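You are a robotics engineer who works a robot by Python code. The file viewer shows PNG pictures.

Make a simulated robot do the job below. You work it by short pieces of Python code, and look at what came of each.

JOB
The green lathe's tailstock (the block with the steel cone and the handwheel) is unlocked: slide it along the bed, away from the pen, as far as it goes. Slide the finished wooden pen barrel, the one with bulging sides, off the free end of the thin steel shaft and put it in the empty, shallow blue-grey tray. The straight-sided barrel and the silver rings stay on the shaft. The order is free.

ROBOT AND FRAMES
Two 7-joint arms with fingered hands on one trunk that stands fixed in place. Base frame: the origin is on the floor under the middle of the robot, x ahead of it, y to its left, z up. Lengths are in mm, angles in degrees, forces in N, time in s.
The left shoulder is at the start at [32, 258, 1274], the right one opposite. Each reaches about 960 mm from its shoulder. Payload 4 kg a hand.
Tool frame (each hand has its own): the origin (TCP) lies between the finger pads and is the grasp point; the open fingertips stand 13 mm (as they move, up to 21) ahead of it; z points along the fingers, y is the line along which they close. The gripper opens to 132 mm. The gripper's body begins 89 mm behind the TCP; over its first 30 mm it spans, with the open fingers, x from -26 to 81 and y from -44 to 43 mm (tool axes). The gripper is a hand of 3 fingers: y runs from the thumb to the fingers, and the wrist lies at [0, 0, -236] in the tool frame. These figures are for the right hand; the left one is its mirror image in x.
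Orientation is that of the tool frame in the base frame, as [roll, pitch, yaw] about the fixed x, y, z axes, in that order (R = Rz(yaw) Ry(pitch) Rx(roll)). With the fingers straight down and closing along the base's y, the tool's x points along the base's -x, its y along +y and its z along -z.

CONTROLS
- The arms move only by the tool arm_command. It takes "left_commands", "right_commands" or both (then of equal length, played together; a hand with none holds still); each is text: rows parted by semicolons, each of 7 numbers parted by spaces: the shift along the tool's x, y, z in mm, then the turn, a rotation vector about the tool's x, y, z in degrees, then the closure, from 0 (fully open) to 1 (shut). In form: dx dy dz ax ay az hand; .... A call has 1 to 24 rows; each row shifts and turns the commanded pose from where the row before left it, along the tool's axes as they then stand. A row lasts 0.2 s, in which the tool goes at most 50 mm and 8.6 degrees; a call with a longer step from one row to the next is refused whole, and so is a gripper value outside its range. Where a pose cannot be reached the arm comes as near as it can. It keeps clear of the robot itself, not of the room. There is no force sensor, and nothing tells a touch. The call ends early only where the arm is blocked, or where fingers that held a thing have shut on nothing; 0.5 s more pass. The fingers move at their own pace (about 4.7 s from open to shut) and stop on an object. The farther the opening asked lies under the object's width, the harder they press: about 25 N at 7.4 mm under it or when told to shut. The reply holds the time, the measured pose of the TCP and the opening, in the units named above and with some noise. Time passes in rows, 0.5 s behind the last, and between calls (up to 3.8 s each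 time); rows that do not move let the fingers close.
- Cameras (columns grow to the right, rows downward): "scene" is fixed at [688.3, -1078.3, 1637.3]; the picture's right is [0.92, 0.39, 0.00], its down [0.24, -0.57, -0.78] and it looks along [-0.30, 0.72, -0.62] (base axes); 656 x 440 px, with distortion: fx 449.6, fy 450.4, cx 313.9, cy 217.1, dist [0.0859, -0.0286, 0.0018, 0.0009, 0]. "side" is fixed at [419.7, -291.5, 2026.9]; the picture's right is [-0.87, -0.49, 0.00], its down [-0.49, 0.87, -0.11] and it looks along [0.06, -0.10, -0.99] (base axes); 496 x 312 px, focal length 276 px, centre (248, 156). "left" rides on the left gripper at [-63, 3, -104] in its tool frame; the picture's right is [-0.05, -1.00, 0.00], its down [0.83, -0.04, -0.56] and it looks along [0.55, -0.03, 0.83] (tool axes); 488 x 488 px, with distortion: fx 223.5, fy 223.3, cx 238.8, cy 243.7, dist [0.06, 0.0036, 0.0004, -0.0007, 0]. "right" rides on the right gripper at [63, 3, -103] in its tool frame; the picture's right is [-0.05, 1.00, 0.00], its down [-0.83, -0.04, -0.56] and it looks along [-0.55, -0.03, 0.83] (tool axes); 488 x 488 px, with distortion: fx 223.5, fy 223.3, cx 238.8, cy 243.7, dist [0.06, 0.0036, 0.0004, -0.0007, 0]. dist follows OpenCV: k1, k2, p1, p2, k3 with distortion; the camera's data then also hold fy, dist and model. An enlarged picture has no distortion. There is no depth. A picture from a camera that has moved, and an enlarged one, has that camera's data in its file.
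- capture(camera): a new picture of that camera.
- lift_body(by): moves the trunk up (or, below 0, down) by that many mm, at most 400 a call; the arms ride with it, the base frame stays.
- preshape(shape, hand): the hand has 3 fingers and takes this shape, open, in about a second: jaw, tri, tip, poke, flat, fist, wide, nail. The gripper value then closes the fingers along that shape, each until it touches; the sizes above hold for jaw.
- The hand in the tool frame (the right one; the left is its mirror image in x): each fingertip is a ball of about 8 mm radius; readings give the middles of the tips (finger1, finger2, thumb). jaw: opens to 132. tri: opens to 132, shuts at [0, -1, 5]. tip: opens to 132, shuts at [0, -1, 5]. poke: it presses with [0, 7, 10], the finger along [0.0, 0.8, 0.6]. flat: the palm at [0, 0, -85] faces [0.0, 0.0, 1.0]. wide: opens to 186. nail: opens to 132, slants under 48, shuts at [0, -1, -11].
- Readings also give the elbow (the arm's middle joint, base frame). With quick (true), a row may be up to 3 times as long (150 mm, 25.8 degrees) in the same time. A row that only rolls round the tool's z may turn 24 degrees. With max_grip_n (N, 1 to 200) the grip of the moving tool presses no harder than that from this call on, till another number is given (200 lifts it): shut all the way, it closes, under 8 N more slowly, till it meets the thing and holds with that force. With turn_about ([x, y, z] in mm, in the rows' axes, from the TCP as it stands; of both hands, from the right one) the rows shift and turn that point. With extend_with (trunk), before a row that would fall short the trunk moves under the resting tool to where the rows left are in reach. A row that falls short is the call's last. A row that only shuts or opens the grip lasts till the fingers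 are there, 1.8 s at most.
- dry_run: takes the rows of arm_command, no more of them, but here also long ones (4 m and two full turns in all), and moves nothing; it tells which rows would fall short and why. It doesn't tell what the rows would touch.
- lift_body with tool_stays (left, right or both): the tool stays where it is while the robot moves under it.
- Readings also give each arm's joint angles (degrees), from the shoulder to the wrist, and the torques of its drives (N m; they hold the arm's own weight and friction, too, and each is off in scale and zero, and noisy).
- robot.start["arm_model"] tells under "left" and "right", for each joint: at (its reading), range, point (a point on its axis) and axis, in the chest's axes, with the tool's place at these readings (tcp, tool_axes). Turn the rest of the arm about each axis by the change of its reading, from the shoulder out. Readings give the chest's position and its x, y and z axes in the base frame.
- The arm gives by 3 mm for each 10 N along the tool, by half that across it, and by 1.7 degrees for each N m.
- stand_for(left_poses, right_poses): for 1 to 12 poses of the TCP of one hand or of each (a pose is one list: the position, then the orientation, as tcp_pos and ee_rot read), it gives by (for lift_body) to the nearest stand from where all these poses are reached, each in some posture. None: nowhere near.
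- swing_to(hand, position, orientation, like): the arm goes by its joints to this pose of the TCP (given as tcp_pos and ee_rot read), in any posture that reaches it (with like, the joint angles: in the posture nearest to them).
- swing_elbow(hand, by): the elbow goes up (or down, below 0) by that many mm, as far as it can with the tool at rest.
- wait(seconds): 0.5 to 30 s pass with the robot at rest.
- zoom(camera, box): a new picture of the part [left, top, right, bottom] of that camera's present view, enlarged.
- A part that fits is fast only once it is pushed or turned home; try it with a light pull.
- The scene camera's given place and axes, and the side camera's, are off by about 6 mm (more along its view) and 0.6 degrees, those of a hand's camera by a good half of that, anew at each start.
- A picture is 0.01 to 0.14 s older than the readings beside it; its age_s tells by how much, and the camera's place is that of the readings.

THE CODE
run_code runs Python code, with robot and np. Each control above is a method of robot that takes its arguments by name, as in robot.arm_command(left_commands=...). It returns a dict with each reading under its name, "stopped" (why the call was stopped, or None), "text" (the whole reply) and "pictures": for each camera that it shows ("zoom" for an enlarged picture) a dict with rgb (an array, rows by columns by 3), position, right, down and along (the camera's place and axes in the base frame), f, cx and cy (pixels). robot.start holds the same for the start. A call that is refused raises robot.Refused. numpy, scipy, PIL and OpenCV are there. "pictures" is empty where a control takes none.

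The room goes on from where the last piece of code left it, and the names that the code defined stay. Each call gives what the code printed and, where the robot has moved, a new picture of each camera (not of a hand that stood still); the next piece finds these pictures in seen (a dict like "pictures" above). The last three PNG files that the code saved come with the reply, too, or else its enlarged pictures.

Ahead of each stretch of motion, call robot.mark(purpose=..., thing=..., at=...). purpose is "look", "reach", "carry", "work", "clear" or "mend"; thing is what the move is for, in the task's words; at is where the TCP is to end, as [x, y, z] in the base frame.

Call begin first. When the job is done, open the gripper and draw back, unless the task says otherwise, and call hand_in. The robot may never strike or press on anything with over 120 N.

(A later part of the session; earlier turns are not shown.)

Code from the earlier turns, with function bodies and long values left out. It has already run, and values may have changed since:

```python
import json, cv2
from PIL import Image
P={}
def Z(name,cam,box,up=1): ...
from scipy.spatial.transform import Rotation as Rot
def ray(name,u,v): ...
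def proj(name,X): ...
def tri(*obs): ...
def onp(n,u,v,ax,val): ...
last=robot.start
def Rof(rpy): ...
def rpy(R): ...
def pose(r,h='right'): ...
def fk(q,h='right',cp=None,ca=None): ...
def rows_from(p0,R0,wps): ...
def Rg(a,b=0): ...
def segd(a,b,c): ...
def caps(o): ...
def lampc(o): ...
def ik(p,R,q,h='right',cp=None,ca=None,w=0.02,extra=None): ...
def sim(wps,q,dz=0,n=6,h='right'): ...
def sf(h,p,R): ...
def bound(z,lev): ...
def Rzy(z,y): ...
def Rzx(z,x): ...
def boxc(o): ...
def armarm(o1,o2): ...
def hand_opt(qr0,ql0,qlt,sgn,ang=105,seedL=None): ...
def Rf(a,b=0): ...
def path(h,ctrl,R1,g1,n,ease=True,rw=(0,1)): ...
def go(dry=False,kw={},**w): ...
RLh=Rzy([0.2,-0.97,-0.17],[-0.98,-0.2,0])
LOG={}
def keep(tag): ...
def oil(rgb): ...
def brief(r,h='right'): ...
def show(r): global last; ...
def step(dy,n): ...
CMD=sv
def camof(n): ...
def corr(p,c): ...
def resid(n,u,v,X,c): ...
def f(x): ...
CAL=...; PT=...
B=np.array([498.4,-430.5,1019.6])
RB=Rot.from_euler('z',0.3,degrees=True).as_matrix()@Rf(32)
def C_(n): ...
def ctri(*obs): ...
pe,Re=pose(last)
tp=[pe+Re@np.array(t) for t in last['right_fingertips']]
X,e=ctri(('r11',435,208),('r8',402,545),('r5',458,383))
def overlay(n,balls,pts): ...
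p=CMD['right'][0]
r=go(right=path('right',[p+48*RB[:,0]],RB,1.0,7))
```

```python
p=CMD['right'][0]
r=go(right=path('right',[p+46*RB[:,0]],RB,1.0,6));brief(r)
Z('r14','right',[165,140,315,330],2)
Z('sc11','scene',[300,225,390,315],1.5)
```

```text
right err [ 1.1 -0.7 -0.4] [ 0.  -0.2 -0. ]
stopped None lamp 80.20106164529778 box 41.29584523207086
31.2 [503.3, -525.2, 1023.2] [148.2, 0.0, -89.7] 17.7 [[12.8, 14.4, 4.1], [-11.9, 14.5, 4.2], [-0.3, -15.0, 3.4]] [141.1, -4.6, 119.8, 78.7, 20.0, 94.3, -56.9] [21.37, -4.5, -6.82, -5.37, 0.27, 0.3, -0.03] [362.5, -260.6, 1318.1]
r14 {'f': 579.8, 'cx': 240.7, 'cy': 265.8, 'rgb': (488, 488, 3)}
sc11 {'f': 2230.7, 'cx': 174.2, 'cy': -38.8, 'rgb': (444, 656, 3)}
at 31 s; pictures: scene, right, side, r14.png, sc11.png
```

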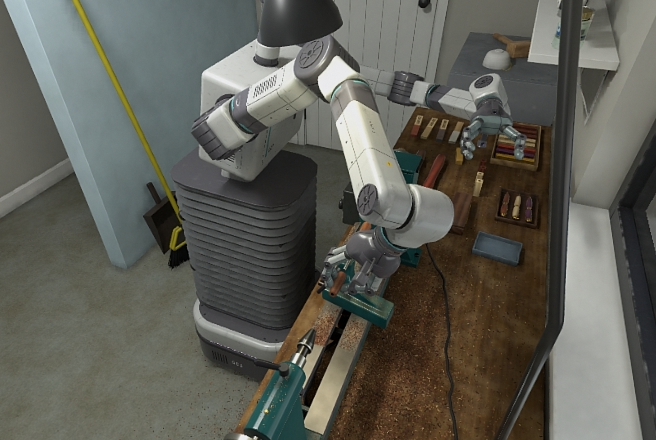

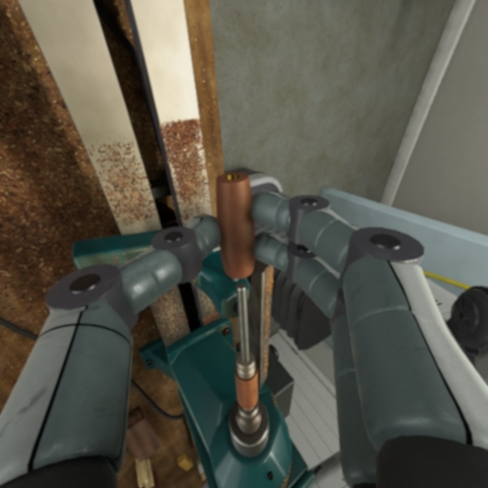

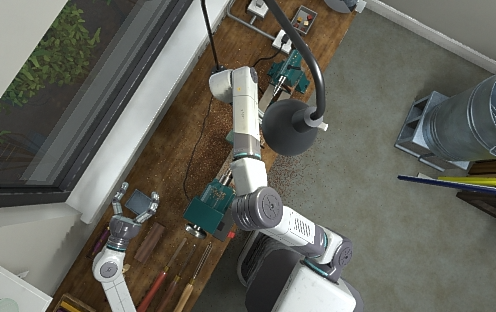

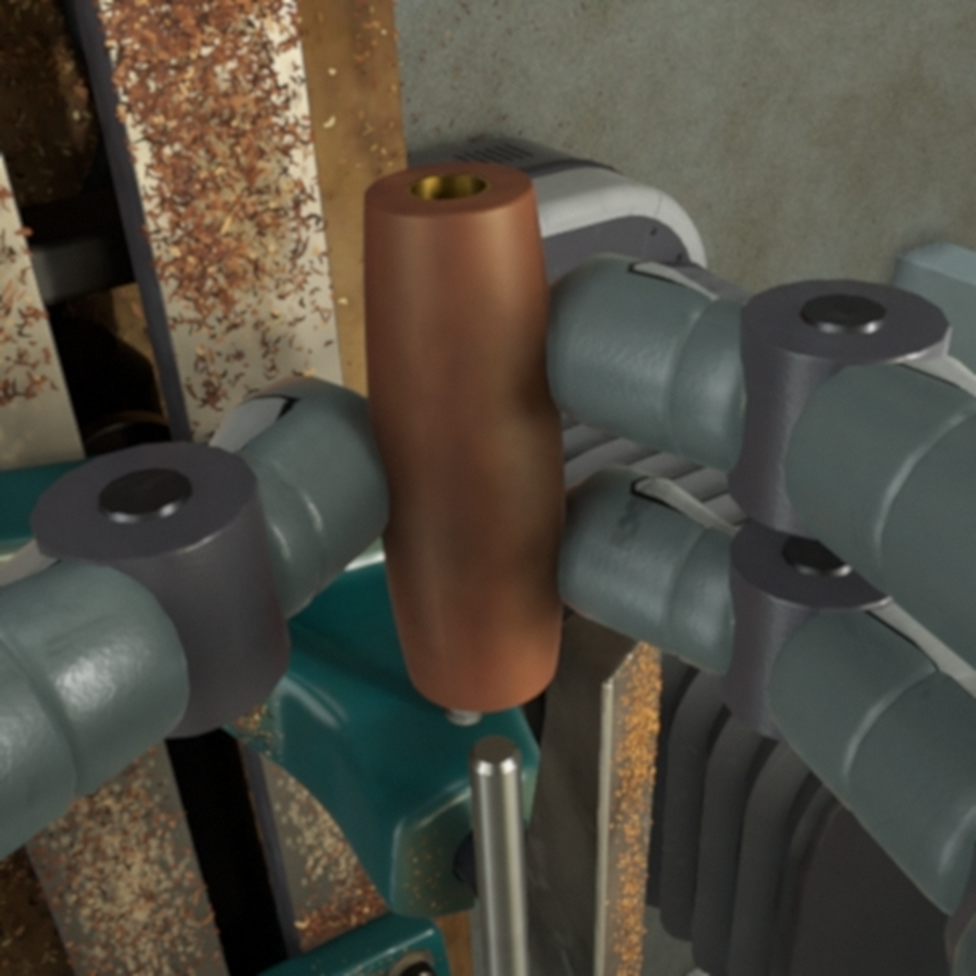

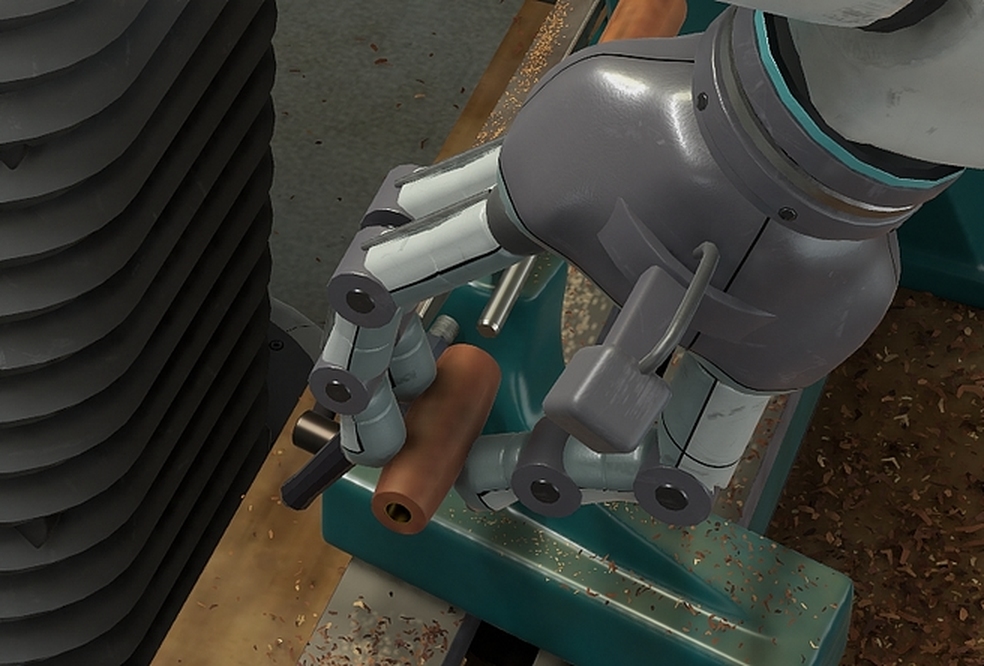

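```python
BT=np.array([0.,2.3,3.8])  # barrel's middle in the right tool frame
u=-RLh[:,1]
zR=Rot.from_rotvec(u*np.radians(105)).apply(RLh[:,2]);print(zR.round(2).tolist())
RRh=Rzx(zR,u);H=np.array([738,-262,1095.])
pR=H-RRh@BT
p=CMD['right'][0]
wr=path('right',[p+[70,-8,50],[700,-440,1090],pR],RRh,1.0,16,rw=(0.06,1))
wl=path('left',[H-55*RLh[:,2]],RLh,0.41,8);wl=[(*CMD['left'],0.36)]*8+wl
d=go(True,right=wr,left=wl)
q=np.array(last['right_joint angles'])
for w in wr:
    q,e=ik(w[0],w[1],q);o=fk(q);print(w[0],q,o[2][3],o[2][5],'%.0f %.0f'%(lampc(o),boxc(o)))
```

```text
[-0.08, 0.41, -0.91]
every row is in reach
left fingertips at the last pose, as now bent (base frame): [[679.0, -223.0, 1092.0], [679.0, -226.0, 1116.0], [778.0, -203.0, 1104.0]]
right fingertips at the last pose, as now bent (base frame): [[753.0, -270.0, 1091.0], [729.0, -276.0, 1090.0], [736.0, -247.0, 1104.0]]
[ 508.2 -524.9 1027.7] [139.9  -3.7 119.7  76.   20.3  95.7 -56.3] [ 370.3 -261.9 1313.4] [ 633.5 -524.3 1228.2] 82 41
[ 520.9 -524.4 1035.5] [140.   -2.8 120.2  73.1  20.5  96.9 -57.8] [ 370.  -267.5 1313.6] [ 642.6 -523.2 1238.1] 77 51
[ 537.8 -521.2 1044.3] [141.6  -1.6 122.1  70.9  20.7  96.5 -63.4] [ 364.9 -273.7 1320.5] [ 648.6 -519.4 1253.1] 70 65
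[ 555.8 -515.1 1052.3] [142.9  -0.5 124.2  68.6  21.1  96.3 -68.8] [ 360.5 -280.  1325.8] [ 655.4 -514.5 1266.7] 62 79
[ 574.6 -506.2 1059.5] [143.9   0.7 126.5  66.2  21.8  96.2 -74.1] [ 357.1 -286.1 1329.5] [ 662.9 -508.4 1278.7] 56 93
[ 593.7 -494.5 1065.9] [144.7   1.8 129.   63.8  22.6  96.2 -79.1] [ 354.8 -292.  1331.7] [ 671.  -501.2 1289.2] 51 106
[ 613.  -480.1 1071.6] [145.1   2.9 131.6  61.3  23.7  96.3 -84. ] [ 353.5 -297.5 1332.2] [ 679.7 -492.7 1298.1] 48 119
[ 632.1 -462.9 1076.7] [145.1   3.9 134.4  58.7  25.   96.5 -88.7] [ 353.5 -302.3 1331.3] [ 688.8 -482.8 1305.4] 46 132
[ 650.8 -443.1 1081.3] [144.9   4.8 137.3  56.2  26.4  96.7 -93.4] [ 354.5 -306.4 1329. ] [ 698.3 -471.6 1311.1] 43 144
[ 668.6 -420.5 1085.2] [144.4   5.5 140.3  53.6  27.9  97.  -97.9] [ 356.7 -309.4 1325.4] [ 708.2 -458.7 1315.2] 42 156
[ 685.5 -395.4 1088.7] [ 143.6    6.   143.4   51.1   29.6   97.2 -102.3] [ 359.9 -311.1 1320.7] [ 718.2 -444.  1317.8] 42 167
[ 700.9 -367.6 1091.8] [ 142.6    6.3  146.5   48.7   31.3   97.5 -106.7] [ 364.  -311.3 1314.9] [ 728.1 -427.4 1318.9] 43 177
[ 714.8 -337.2 1094.5] [ 141.     5.1  147.    46.9   35.8   98.1 -112. ] [ 370.1 -304.  1307.8] [ 738.  -408.6 1318.7] 49 170
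[ 726.6 -304.3 1096.9] [ 139.4    3.5  147.    45.3   40.8   98.9 -117.4] [ 376.3 -294.2 1300.4] [ 747.4 -387.4 1317.3] 58 160
[ 734.5 -276.2 1098.6] [ 138.1    2.   147.    44.2   44.7   99.4 -121.6] [ 381.  -285.5 1294.3] [ 754.5 -368.6 1315.3] 66 152
[ 737.9 -261.5 1099.4] [ 137.4    1.2  147.    43.6   46.7   99.7 -123.7] [ 383.2 -280.7 1291.2] [ 757.8 -358.5 1314.1] 71 148
at 31 s; pictures: scene, side
```

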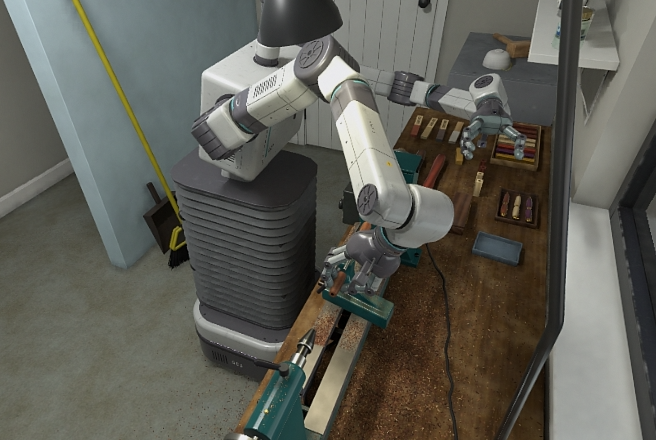

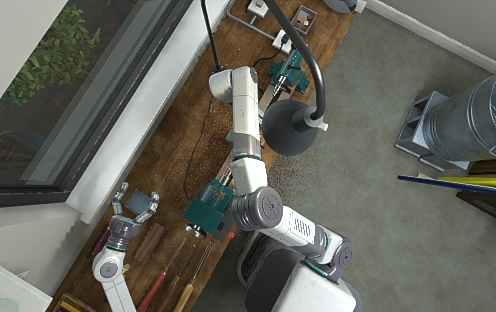

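```python
H=np.array([738,-262,1080.]);pR=H-RRh@BT
wr=path('right',[p+[75,-5,28],[660,-420,1058],pR],RRh,1.0,16,rw=(0.06,1))
wl=path('left',[H-55*RLh[:,2]],RLh,0.41,8);wl=[(*CMD['left'],0.36)]*8+wl
d=go(True,right=wr,left=wl)
if 'every row' in d['text']:
    robot.mark(purpose='carry',thing='finished wooden pen barrel',at=pR.tolist())
    r=go(right=wr,left=wl);brief(r);brief(r,'left')
    Z('l8','left',[150,120,330,300],2)
    Z('r15','right',[100,120,320,340],2)
    Z('sc12','scene',[440,110,560,230],1.5)
```

```text
every row is in reach
left fingertips at the last pose, as now bent (base frame): [[679.0, -223.0, 1077.0], [679.0, -226.0, 1101.0], [778.0, -203.0, 1090.0]]
right fingertips at the last pose, as now bent (base frame): [[753.0, -270.0, 1076.0], [729.0, -276.0, 1075.0], [736.0, -247.0, 1089.0]]
right err [2.2 0.7 0.7] [ 0.5  0.  -0. ]
left err [0.2 1.1 0.5] [-0.3 -0.1 -0.1]
stopped None lamp 99.72272849363051 box 131.88115357606637
35.5 [740.1, -260.8, 1085.1] [-154.8, -0.1, 11.6] 17.7 [[12.8, 14.4, 4.1], [-11.9, 14.5, 4.2], [-0.3, -15.0, 3.4]] [135.8, -5.6, 133.8, 49.9, 59.6, 101.8, -129.5] [26.47, -1.69, -3.91, -6.68, 1.01, 0.24, -0.11] [385.5, -249.4, 1285.1]
35.5 [727.3, -207.8, 1089.8] [-179.6, -80.6, -78.8] 77.8 [[-11.8, 46.9, 5.2], [11.5, 47.0, 5.9], [0.5, -47.9, 3.7]] [87.3, 8.1, -67.7, 57.7, -50.6, 37.3, 25.5] [18.09, 0.5, 6.2, 2.32, 1.24, -0.21, 0.07] [418.0, 276.7, 1037.3]
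l8 {'f': 612.5, 'cx': 240.4, 'cy': 333.8, 'rgb': (488, 488, 3)}
r15 {'f': 503.3, 'cx': 305.9, 'cy': 273.6, 'rgb': (488, 488, 3)}
sc12 {'f': 1683.0, 'cx': -355.4, 'cy': 396.2, 'rgb': (444, 656, 3)}
at 36 s; pictures: scene, right, left, side, l8.png, r15.png, sc12.png
```

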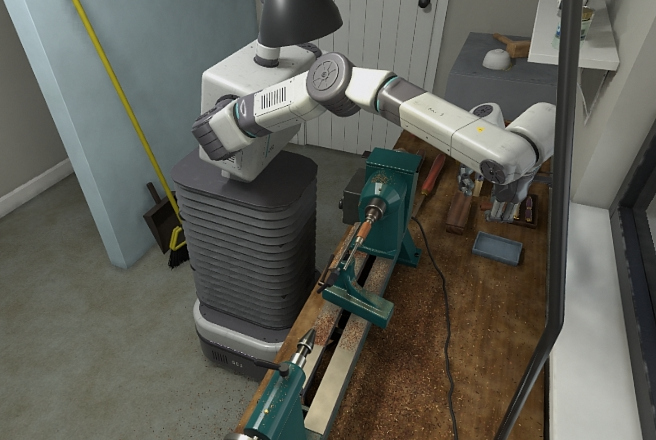

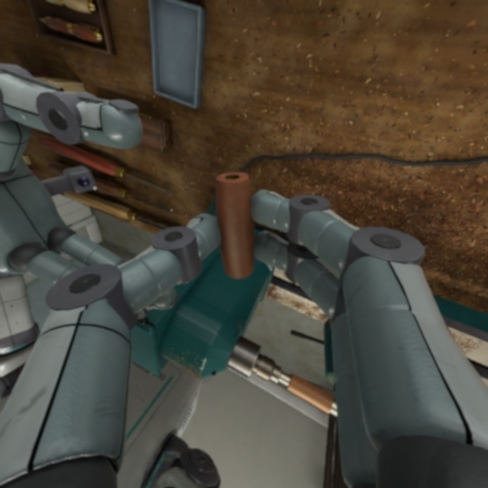

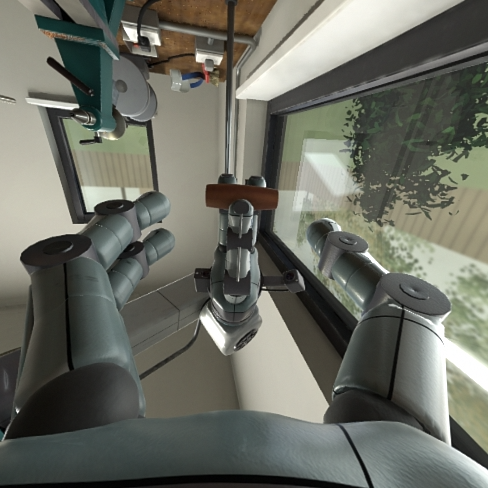

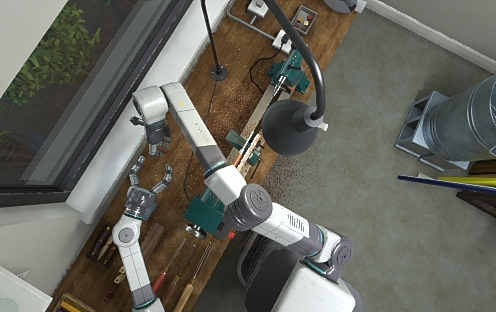

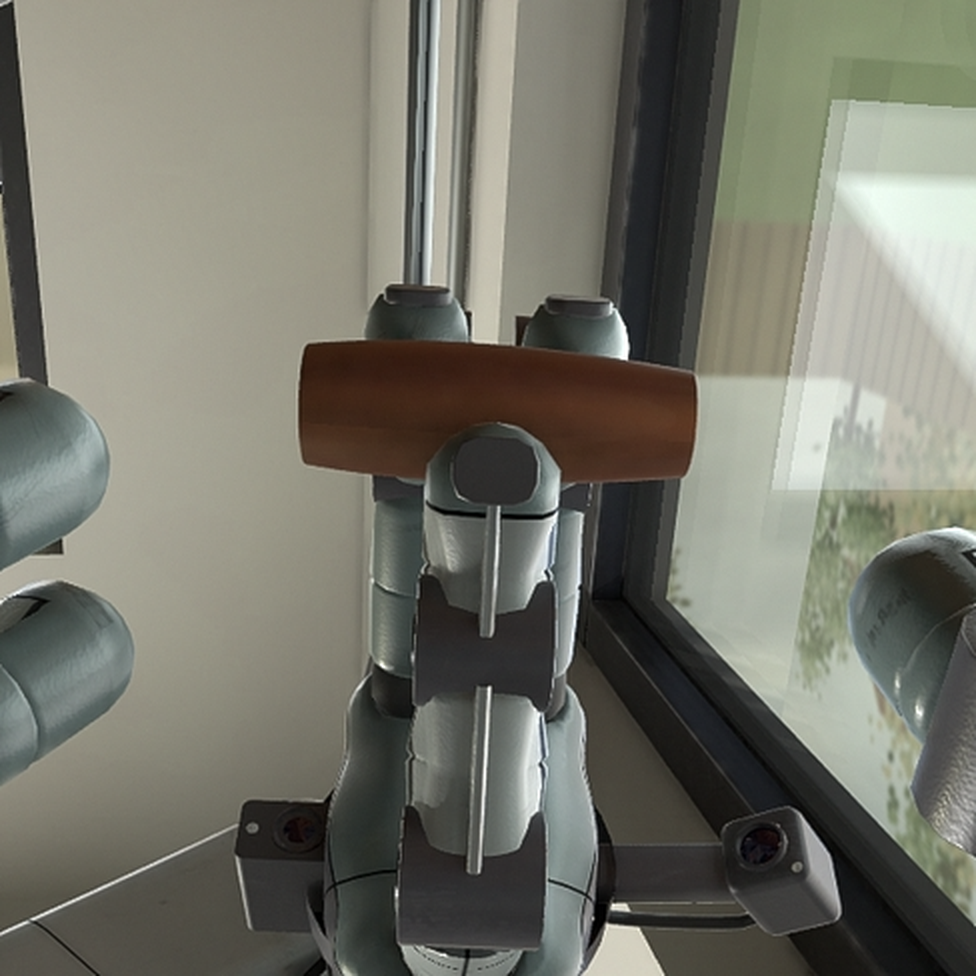

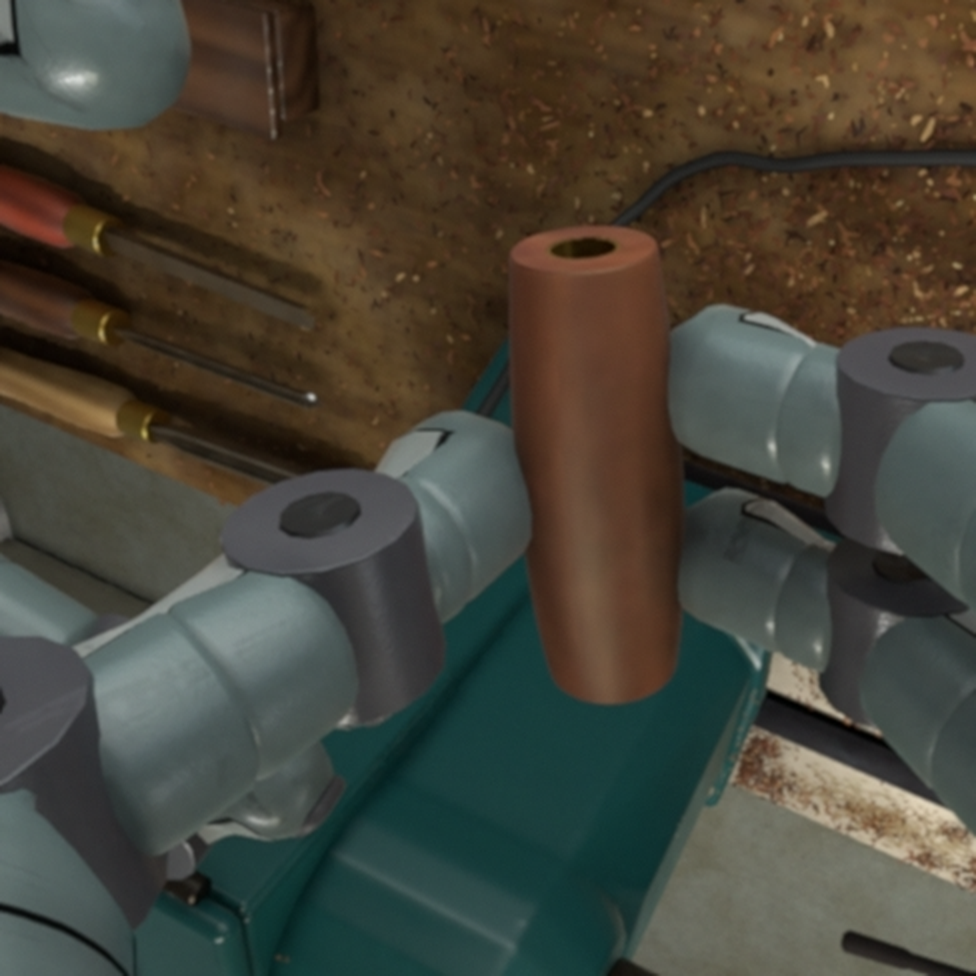

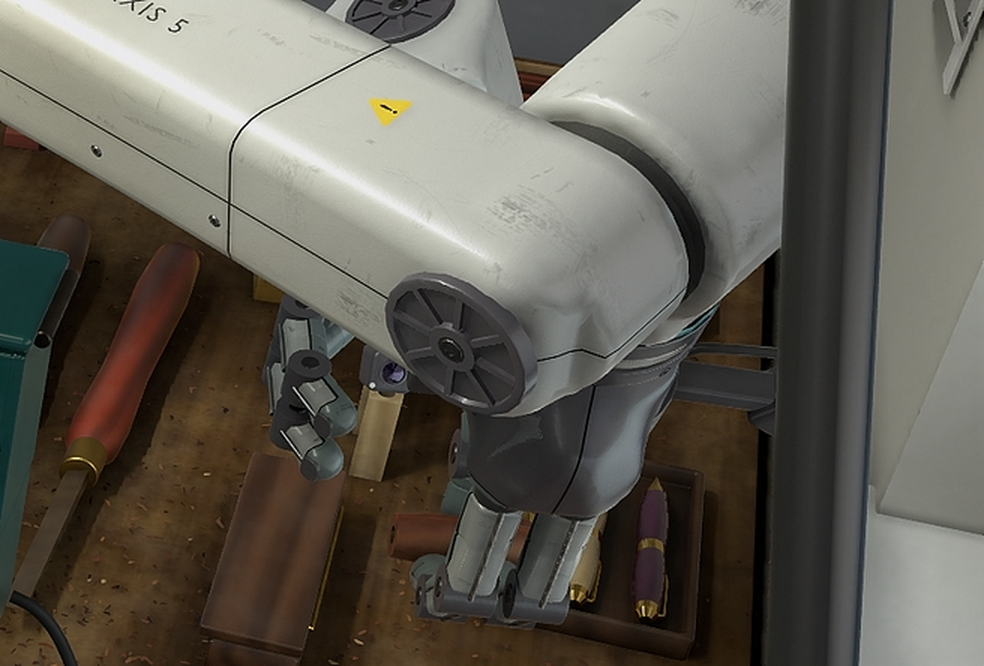

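```python
keep('g')
pr,Rr=pose(last);pl,Rl=pose(last,'left')
L=lambda X:Rl.T@(X-pl)
print('kin',L(pr+Rr@BT),L(pr+Rr@(BT+[27.2,0,0])),L(pr+Rr@(BT-[27.2,0,0])))
for nm,ob in (('far end',[('l8',691,426),('r15',583,249)]),('near end',[('l8',305,404),('r15',613,671),('sc12',394,536)]),
  ('f low',[('l8',25,460),('sc12',322,459)]),('f up',[('l8',62,654),('sc12',337,416)]),('thumb',[('l8',930,607),('r15',112,50)])):
    X,e=ctri(*ob);print(nm,L(X),e)
print(last['left_fingertips'])
tp=[pl+Rl@np.array(t) for t in last['left_fingertips']]
Z('sd7','side',[120,130,185,195],2)
for n in('l8','r15','sd7'): overlay(n,[(t,8) for t in tp],[pr+Rr@(BT+[s,0,0]) for s in(-27.2,0,27.2)])
```

```text
kin [-0.  -1.9 55.7] [ -0.  -29.1  55.7] [-0.  25.3 55.7]
far end [  3.7 -27.9  59.9] [0.3 0.3]
near end [ 2.3 27.1 58.2] [0.5 1.7 1.8]
f low [-10.3  48.6   6.7] [1. 1.]
f up [13.7 48.5  8.4] [0.9 0.9]
thumb [  3.  -46.4  12.2] [1.9 1.9]
[[-11.8, 46.9, 5.2], [11.5, 47.0, 5.9], [0.5, -47.9, 3.7]]
sd7 {'f': 1323.3, 'cx': 706.4, 'cy': 124.8, 'rgb': (312, 496, 3)}
at 36 s; pictures: l8_o.png, r15_o.png, sd7_o.png
```

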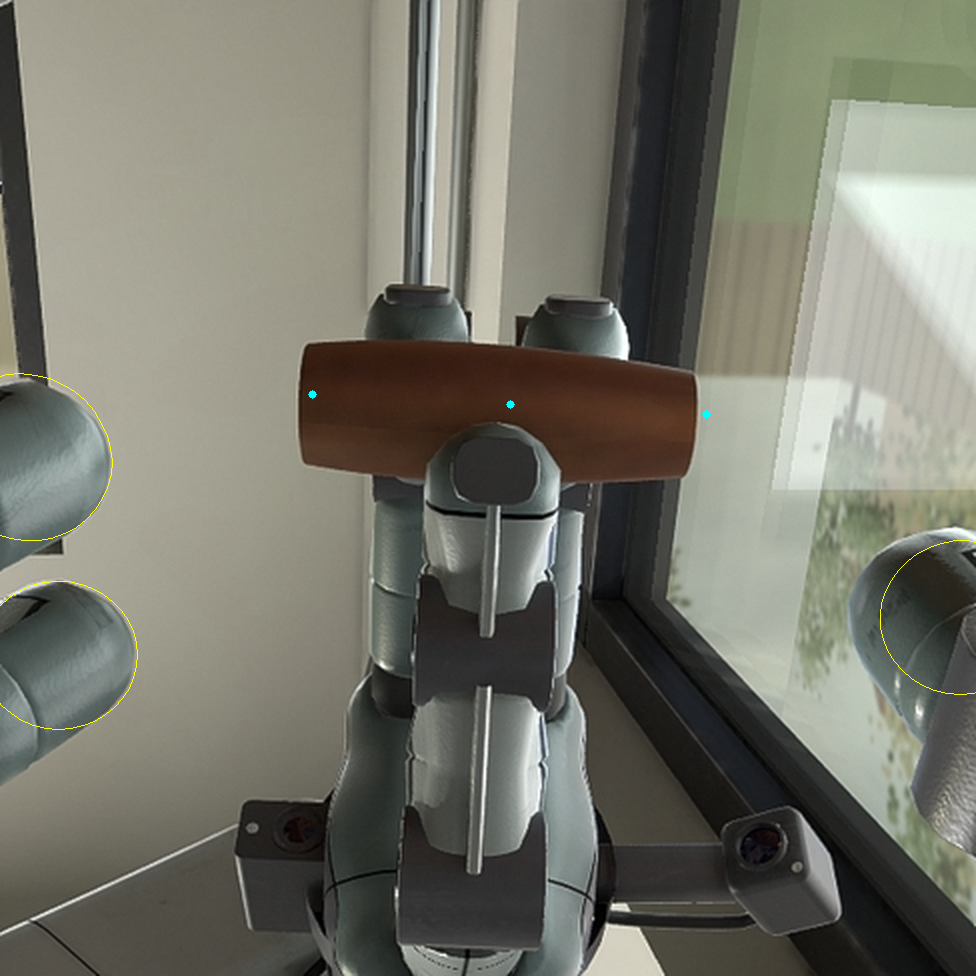

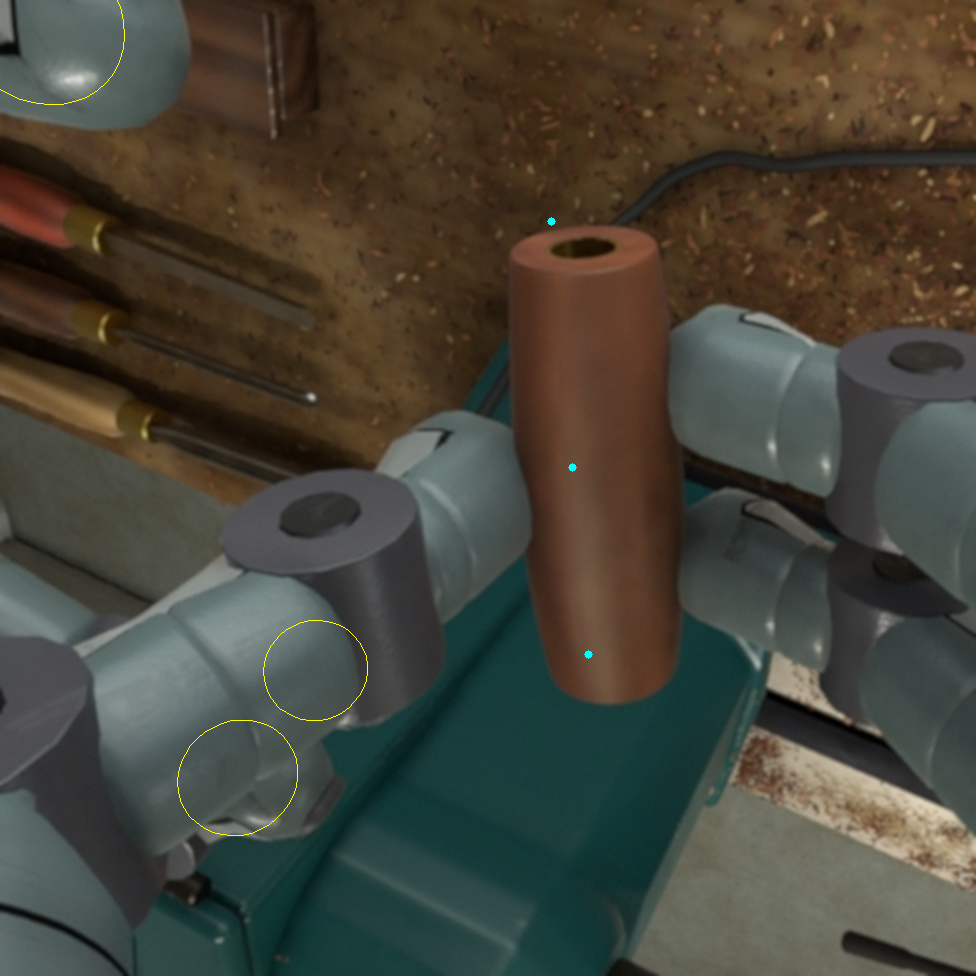

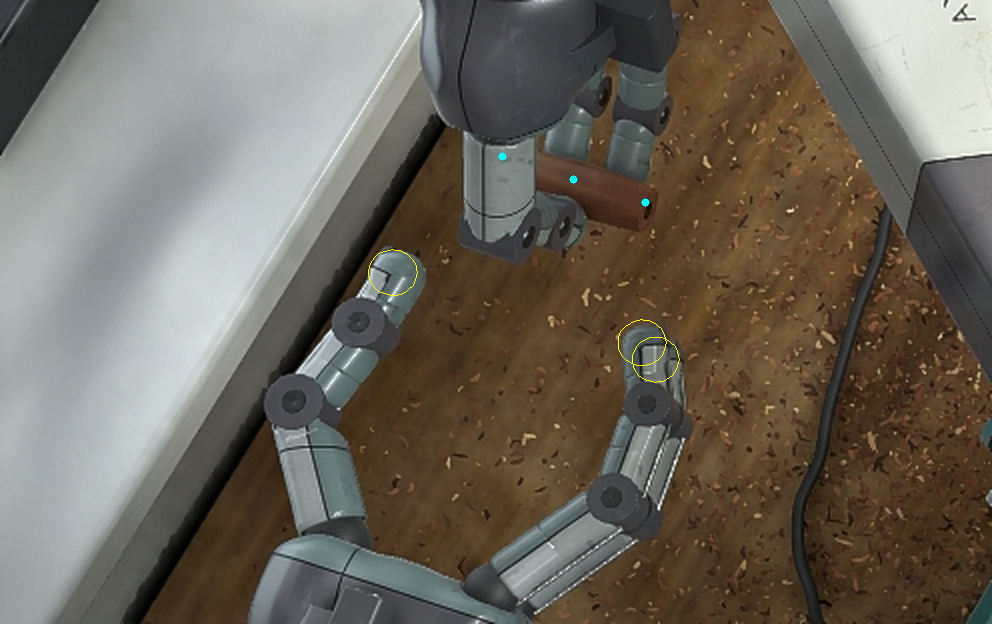

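```python
for t,n in (('a','a_right'),('d','d_right'),('d','r8'),('e','r11'),('f','r12'),('g','r15'),('g','g_right')):
    p_,R_=pose(LOG[t]);print(n,R_.T@(P[n]['position']-p_),np.round(R_.T@P[n]['along'],3).tolist())
CMD['left']=pose(last,'left');CMD['right']=pose(last)
tg=pl+Rl@[0.7,-2.6,51.3]
robot.mark(purpose='reach',thing='finished wooden pen barrel',at=tg.tolist())
r=go(left=path('left',[tg],Rl,0.47,6));brief(r);brief(r,'left')
Z('l9','left',[150,140,330,320],2)
Z('r16','right',[130,90,330,330],2)
Z('sd8','side',[125,125,180,180],2)
```

```text
a_right [  64.6    2.2 -104. ] [-0.556, -0.028, 0.831]
d_right [  64.9    1.9 -102.9] [-0.555, -0.029, 0.832]
r8 [  64.9    1.9 -102.9] [-0.555, -0.029, 0.832]
r11 [  66.     4.3 -103.5] [-0.555, -0.028, 0.831]
r12 [  64.     1.1 -103.1] [-0.556, -0.028, 0.831]
r15 [  62.8    6.1 -103.9] [-0.554, -0.027, 0.832]
g_right [  62.8    6.1 -103.9] [-0.554, -0.027, 0.832]
left err [-0.4 -0.1  0.4] [-0.  0.  0.]
stopped None lamp 99.48969538201484 box 131.76235820571375
37.2 [740.2, -261.0, 1085.3] [-154.9, -0.1, 11.5] 17.7 [[12.8, 14.4, 4.1], [-11.9, 14.5, 4.2], [-0.3, -15.0, 3.4]] [135.8, -5.6, 133.8, 49.9, 59.6, 101.8, -129.5] [25.77, -0.76, -4.07, -6.83, 1.01, 0.32, -0.04] [381.6, -248.9, 1286.0]
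37.2 [739.7, -257.1, 1082.5] [-179.7, -80.6, -78.7] 69.5 [[-11.9, 42.1, 5.0], [12.0, 42.8, 4.9], [-0.5, -44.0, 3.7]] [88.5, -1.5, -67.6, 45.7, -48.8, 37.9, 20.7] [18.68, -1.02, 5.29, 3.21, 0.95, -0.43, 0.1] [414.9, 220.7, 1045.3]
l9 {'f': 611.7, 'cx': 240.5, 'cy': 280.5, 'rgb': (488, 488, 3)}
r16 {'f': 463.4, 'cx': 261.3, 'cy': 310.4, 'rgb': (488, 488, 3)}
sd8 {'f': 1563.9, 'cx': 789.7, 'cy': 175.9, 'rgb': (312, 496, 3)}
at 37 s; pictures: scene, left, side, l9.png, r16.png, sd8.png
```

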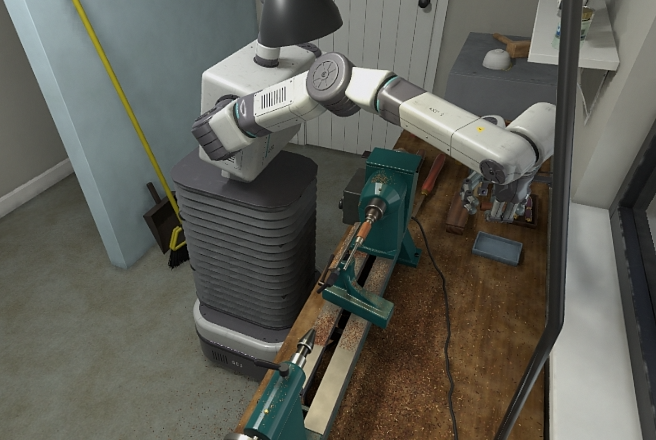

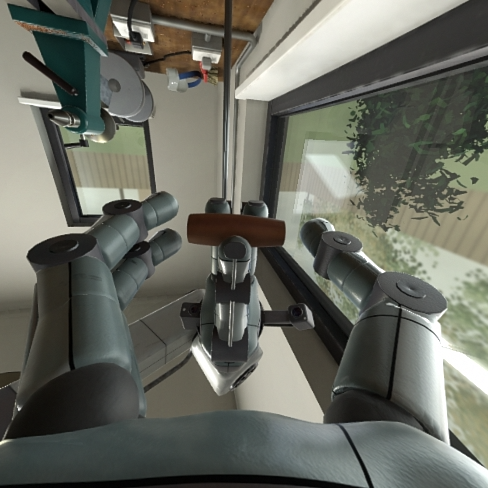

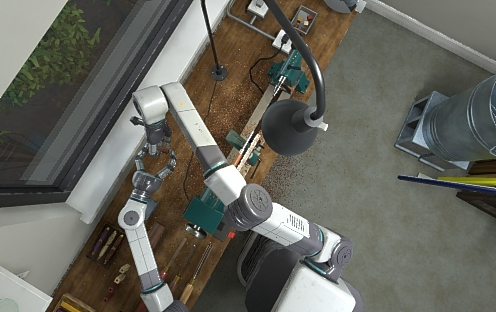

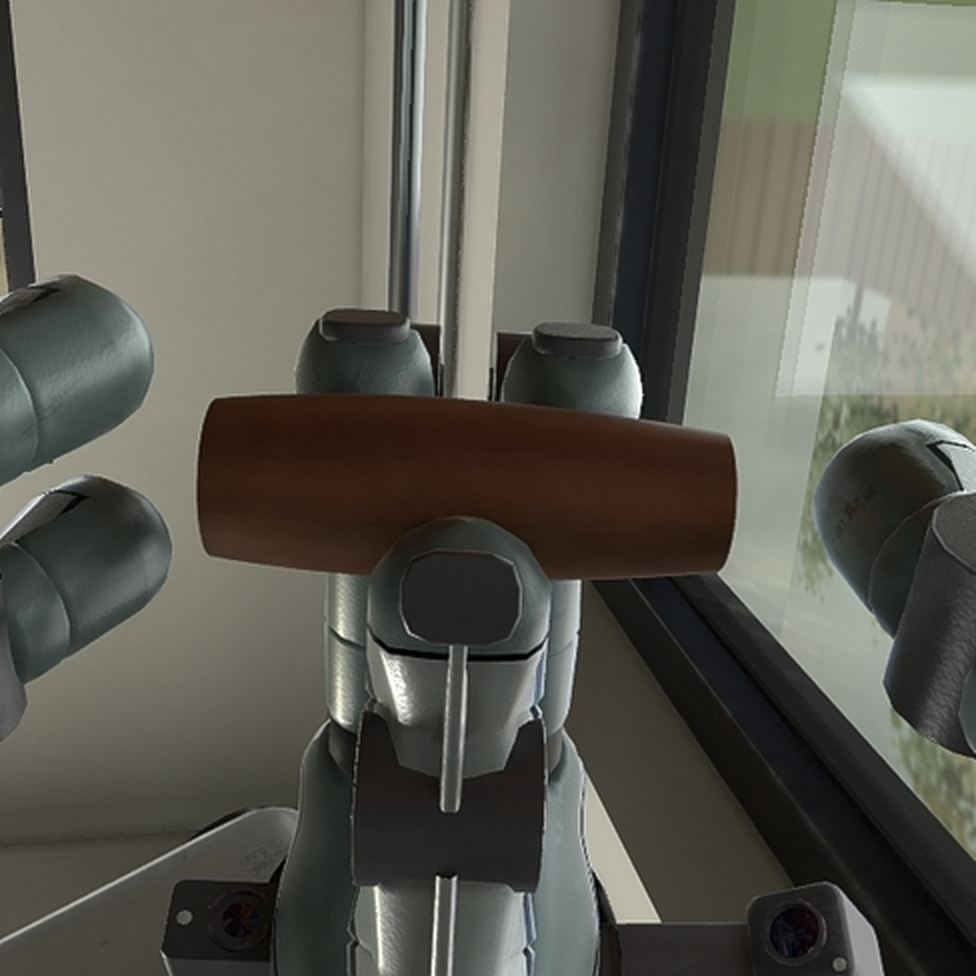

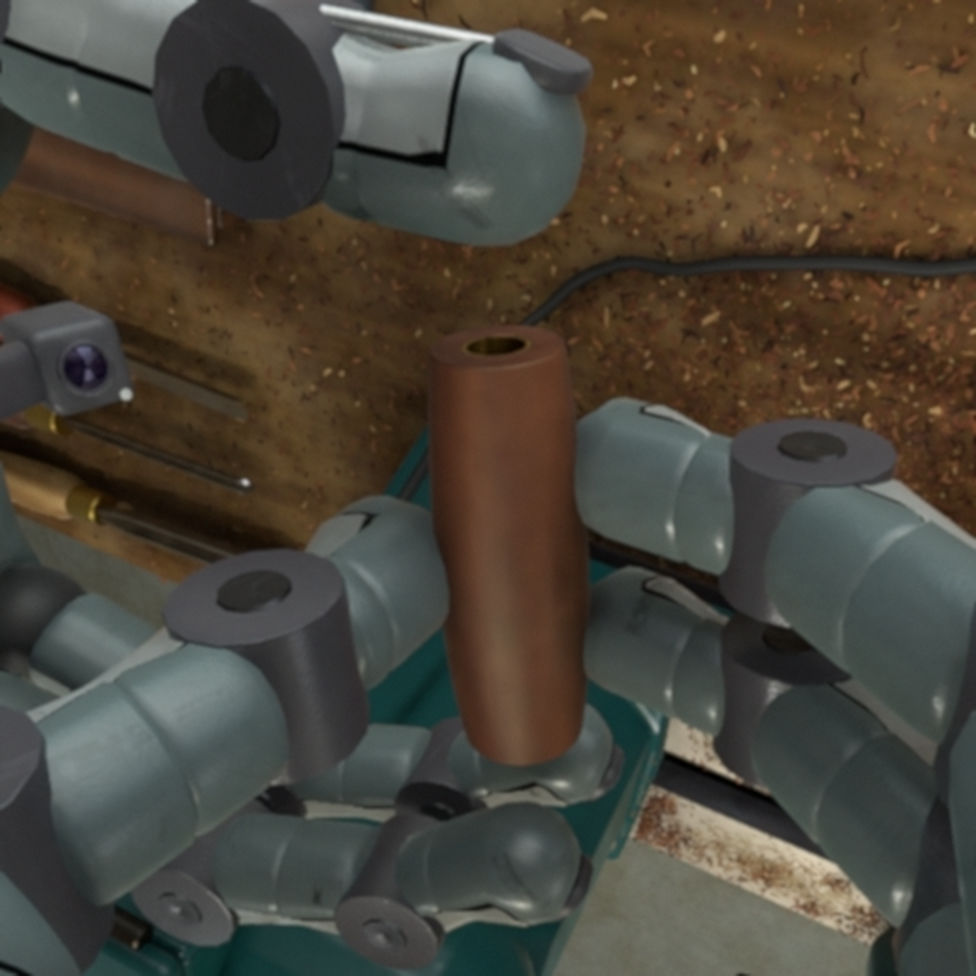

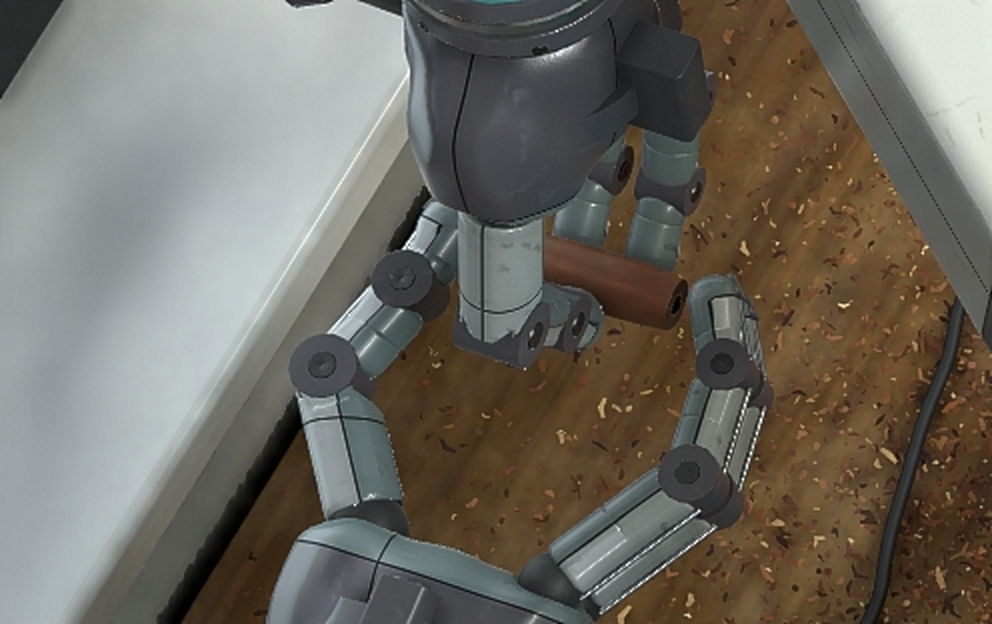

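```python
keep('h')
p,Rl=CMD['left'];p=p+Rl@[0.9,1.0,0]
r=go(left=[(p,Rl,0.51),(p,Rl,0.72),(p,Rl,0.72)],kw=dict(max_grip_n=10));brief(r);brief(r,'left')
Z('l10','left',[150,140,330,320],2)
Z('r17','right',[130,90,330,330],2)
Z('sd9','side',[125,125,180,180],2)
```

```text
left err [-0.3 -1.1 -0. ] [-0.   0.   0.3]
stopped None lamp 99.13597686605391 box 132.3821645256391
38.8 [740.0, -261.0, 1085.0] [-154.9, -0.1, 11.5] 17.7 [[12.8, 14.4, 4.1], [-11.9, 14.5, 4.2], [-0.3, -15.0, 3.4]] [135.9, -5.6, 133.8, 50.1, 59.5, 101.8, -129.6] [26.59, -1.33, -4.22, -6.85, 1.28, -0.05, -0.05] [382.5, -246.6, 1284.1]
38.8 [738.8, -258.4, 1083.0] [-179.7, -80.6, -78.4] 45.9 [[-11.7, 33.8, 5.2], [12.3, 26.2, 3.2], [0.6, -30.8, 4.2]] [88.6, -1.5, -67.7, 46.0, -49.0, 37.7, 21.1] [18.52, -1.77, 4.76, 3.67, 0.96, 0.42, 0.1] [418.2, 219.1, 1049.9]
l10 {'f': 611.7, 'cx': 240.5, 'cy': 280.5, 'rgb': (488, 488, 3)}
r17 {'f': 463.4, 'cx': 261.3, 'cy': 310.4, 'rgb': (488, 488, 3)}
sd9 {'f': 1563.9, 'cx': 789.7, 'cy': 175.9, 'rgb': (312, 496, 3)}
at 39 s; pictures: scene, left, side, l10.png, r17.png, sd9.png
```

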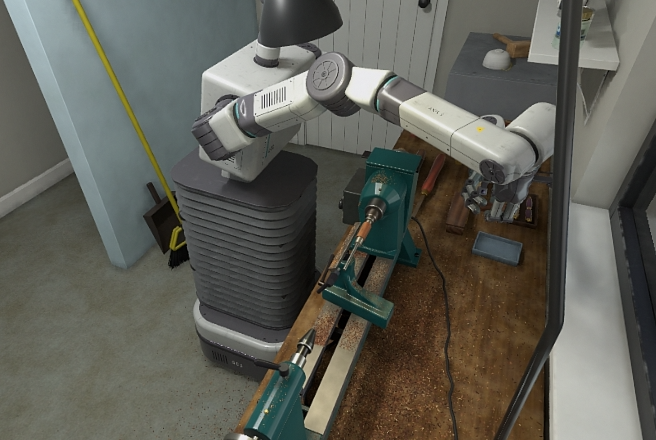

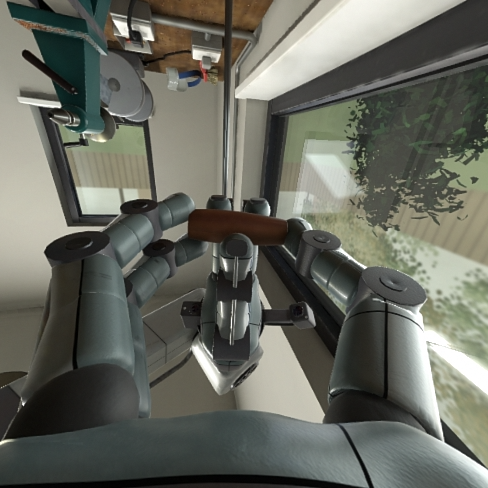

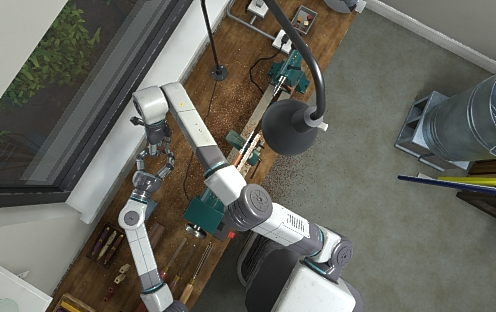

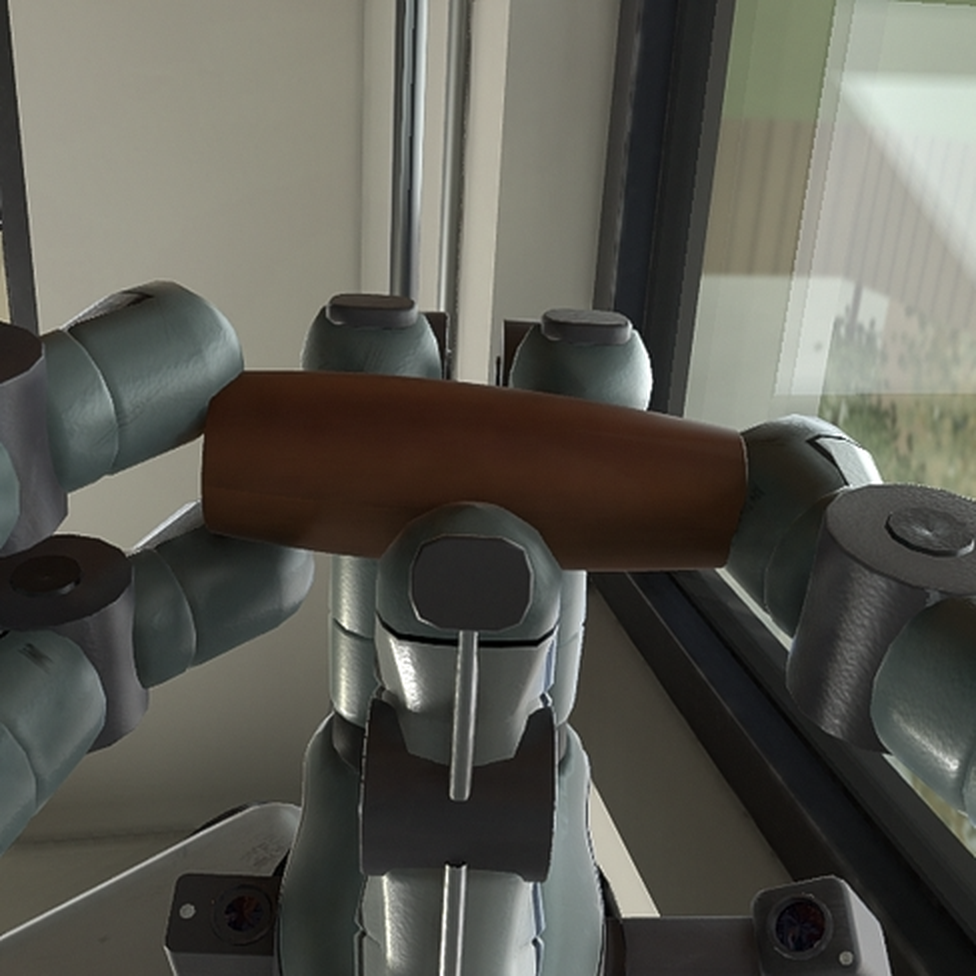

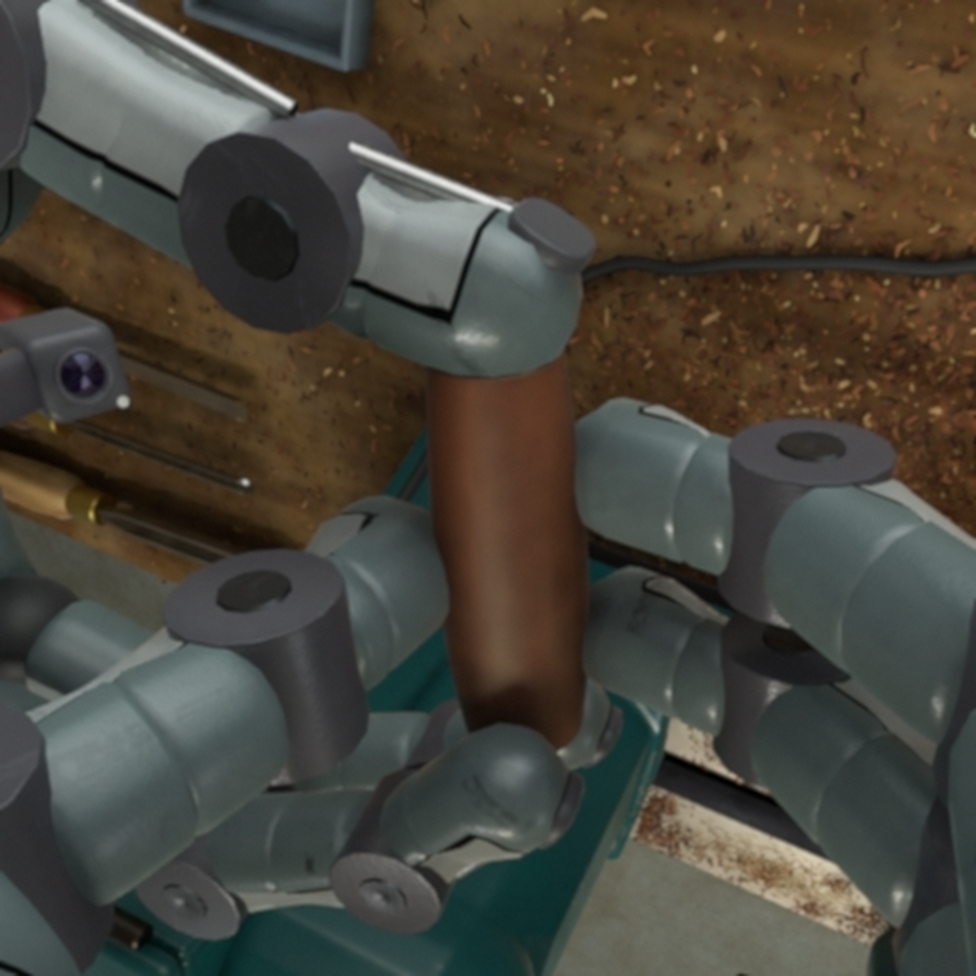

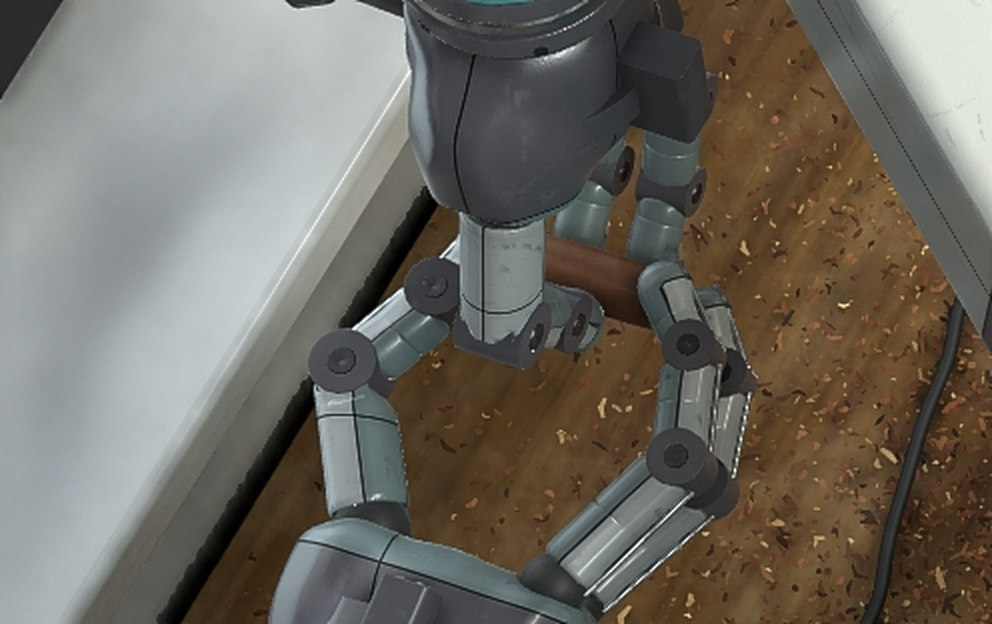

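```python
keep('i')
Z('sc13','scene',[470,185,515,225],1.5)
Z('l11','left',[155,180,235,270],2)
Z('r18','right',[205,245,275,310],2)
```

```text
sc13 {'f': 5048.9, 'cx': -1649.4, 'cy': 356.9, 'rgb': (444, 656, 3)}
l11 {'f': 1214.9, 'cx': 480.0, 'cy': 345.1, 'rgb': (488, 488, 3)}
r18 {'f': 1560.0, 'cx': 235.6, 'cy': 9.1, 'rgb': (488, 488, 3)}
at 39 s; pictures: sc13.png, l11.png, r18.png
```

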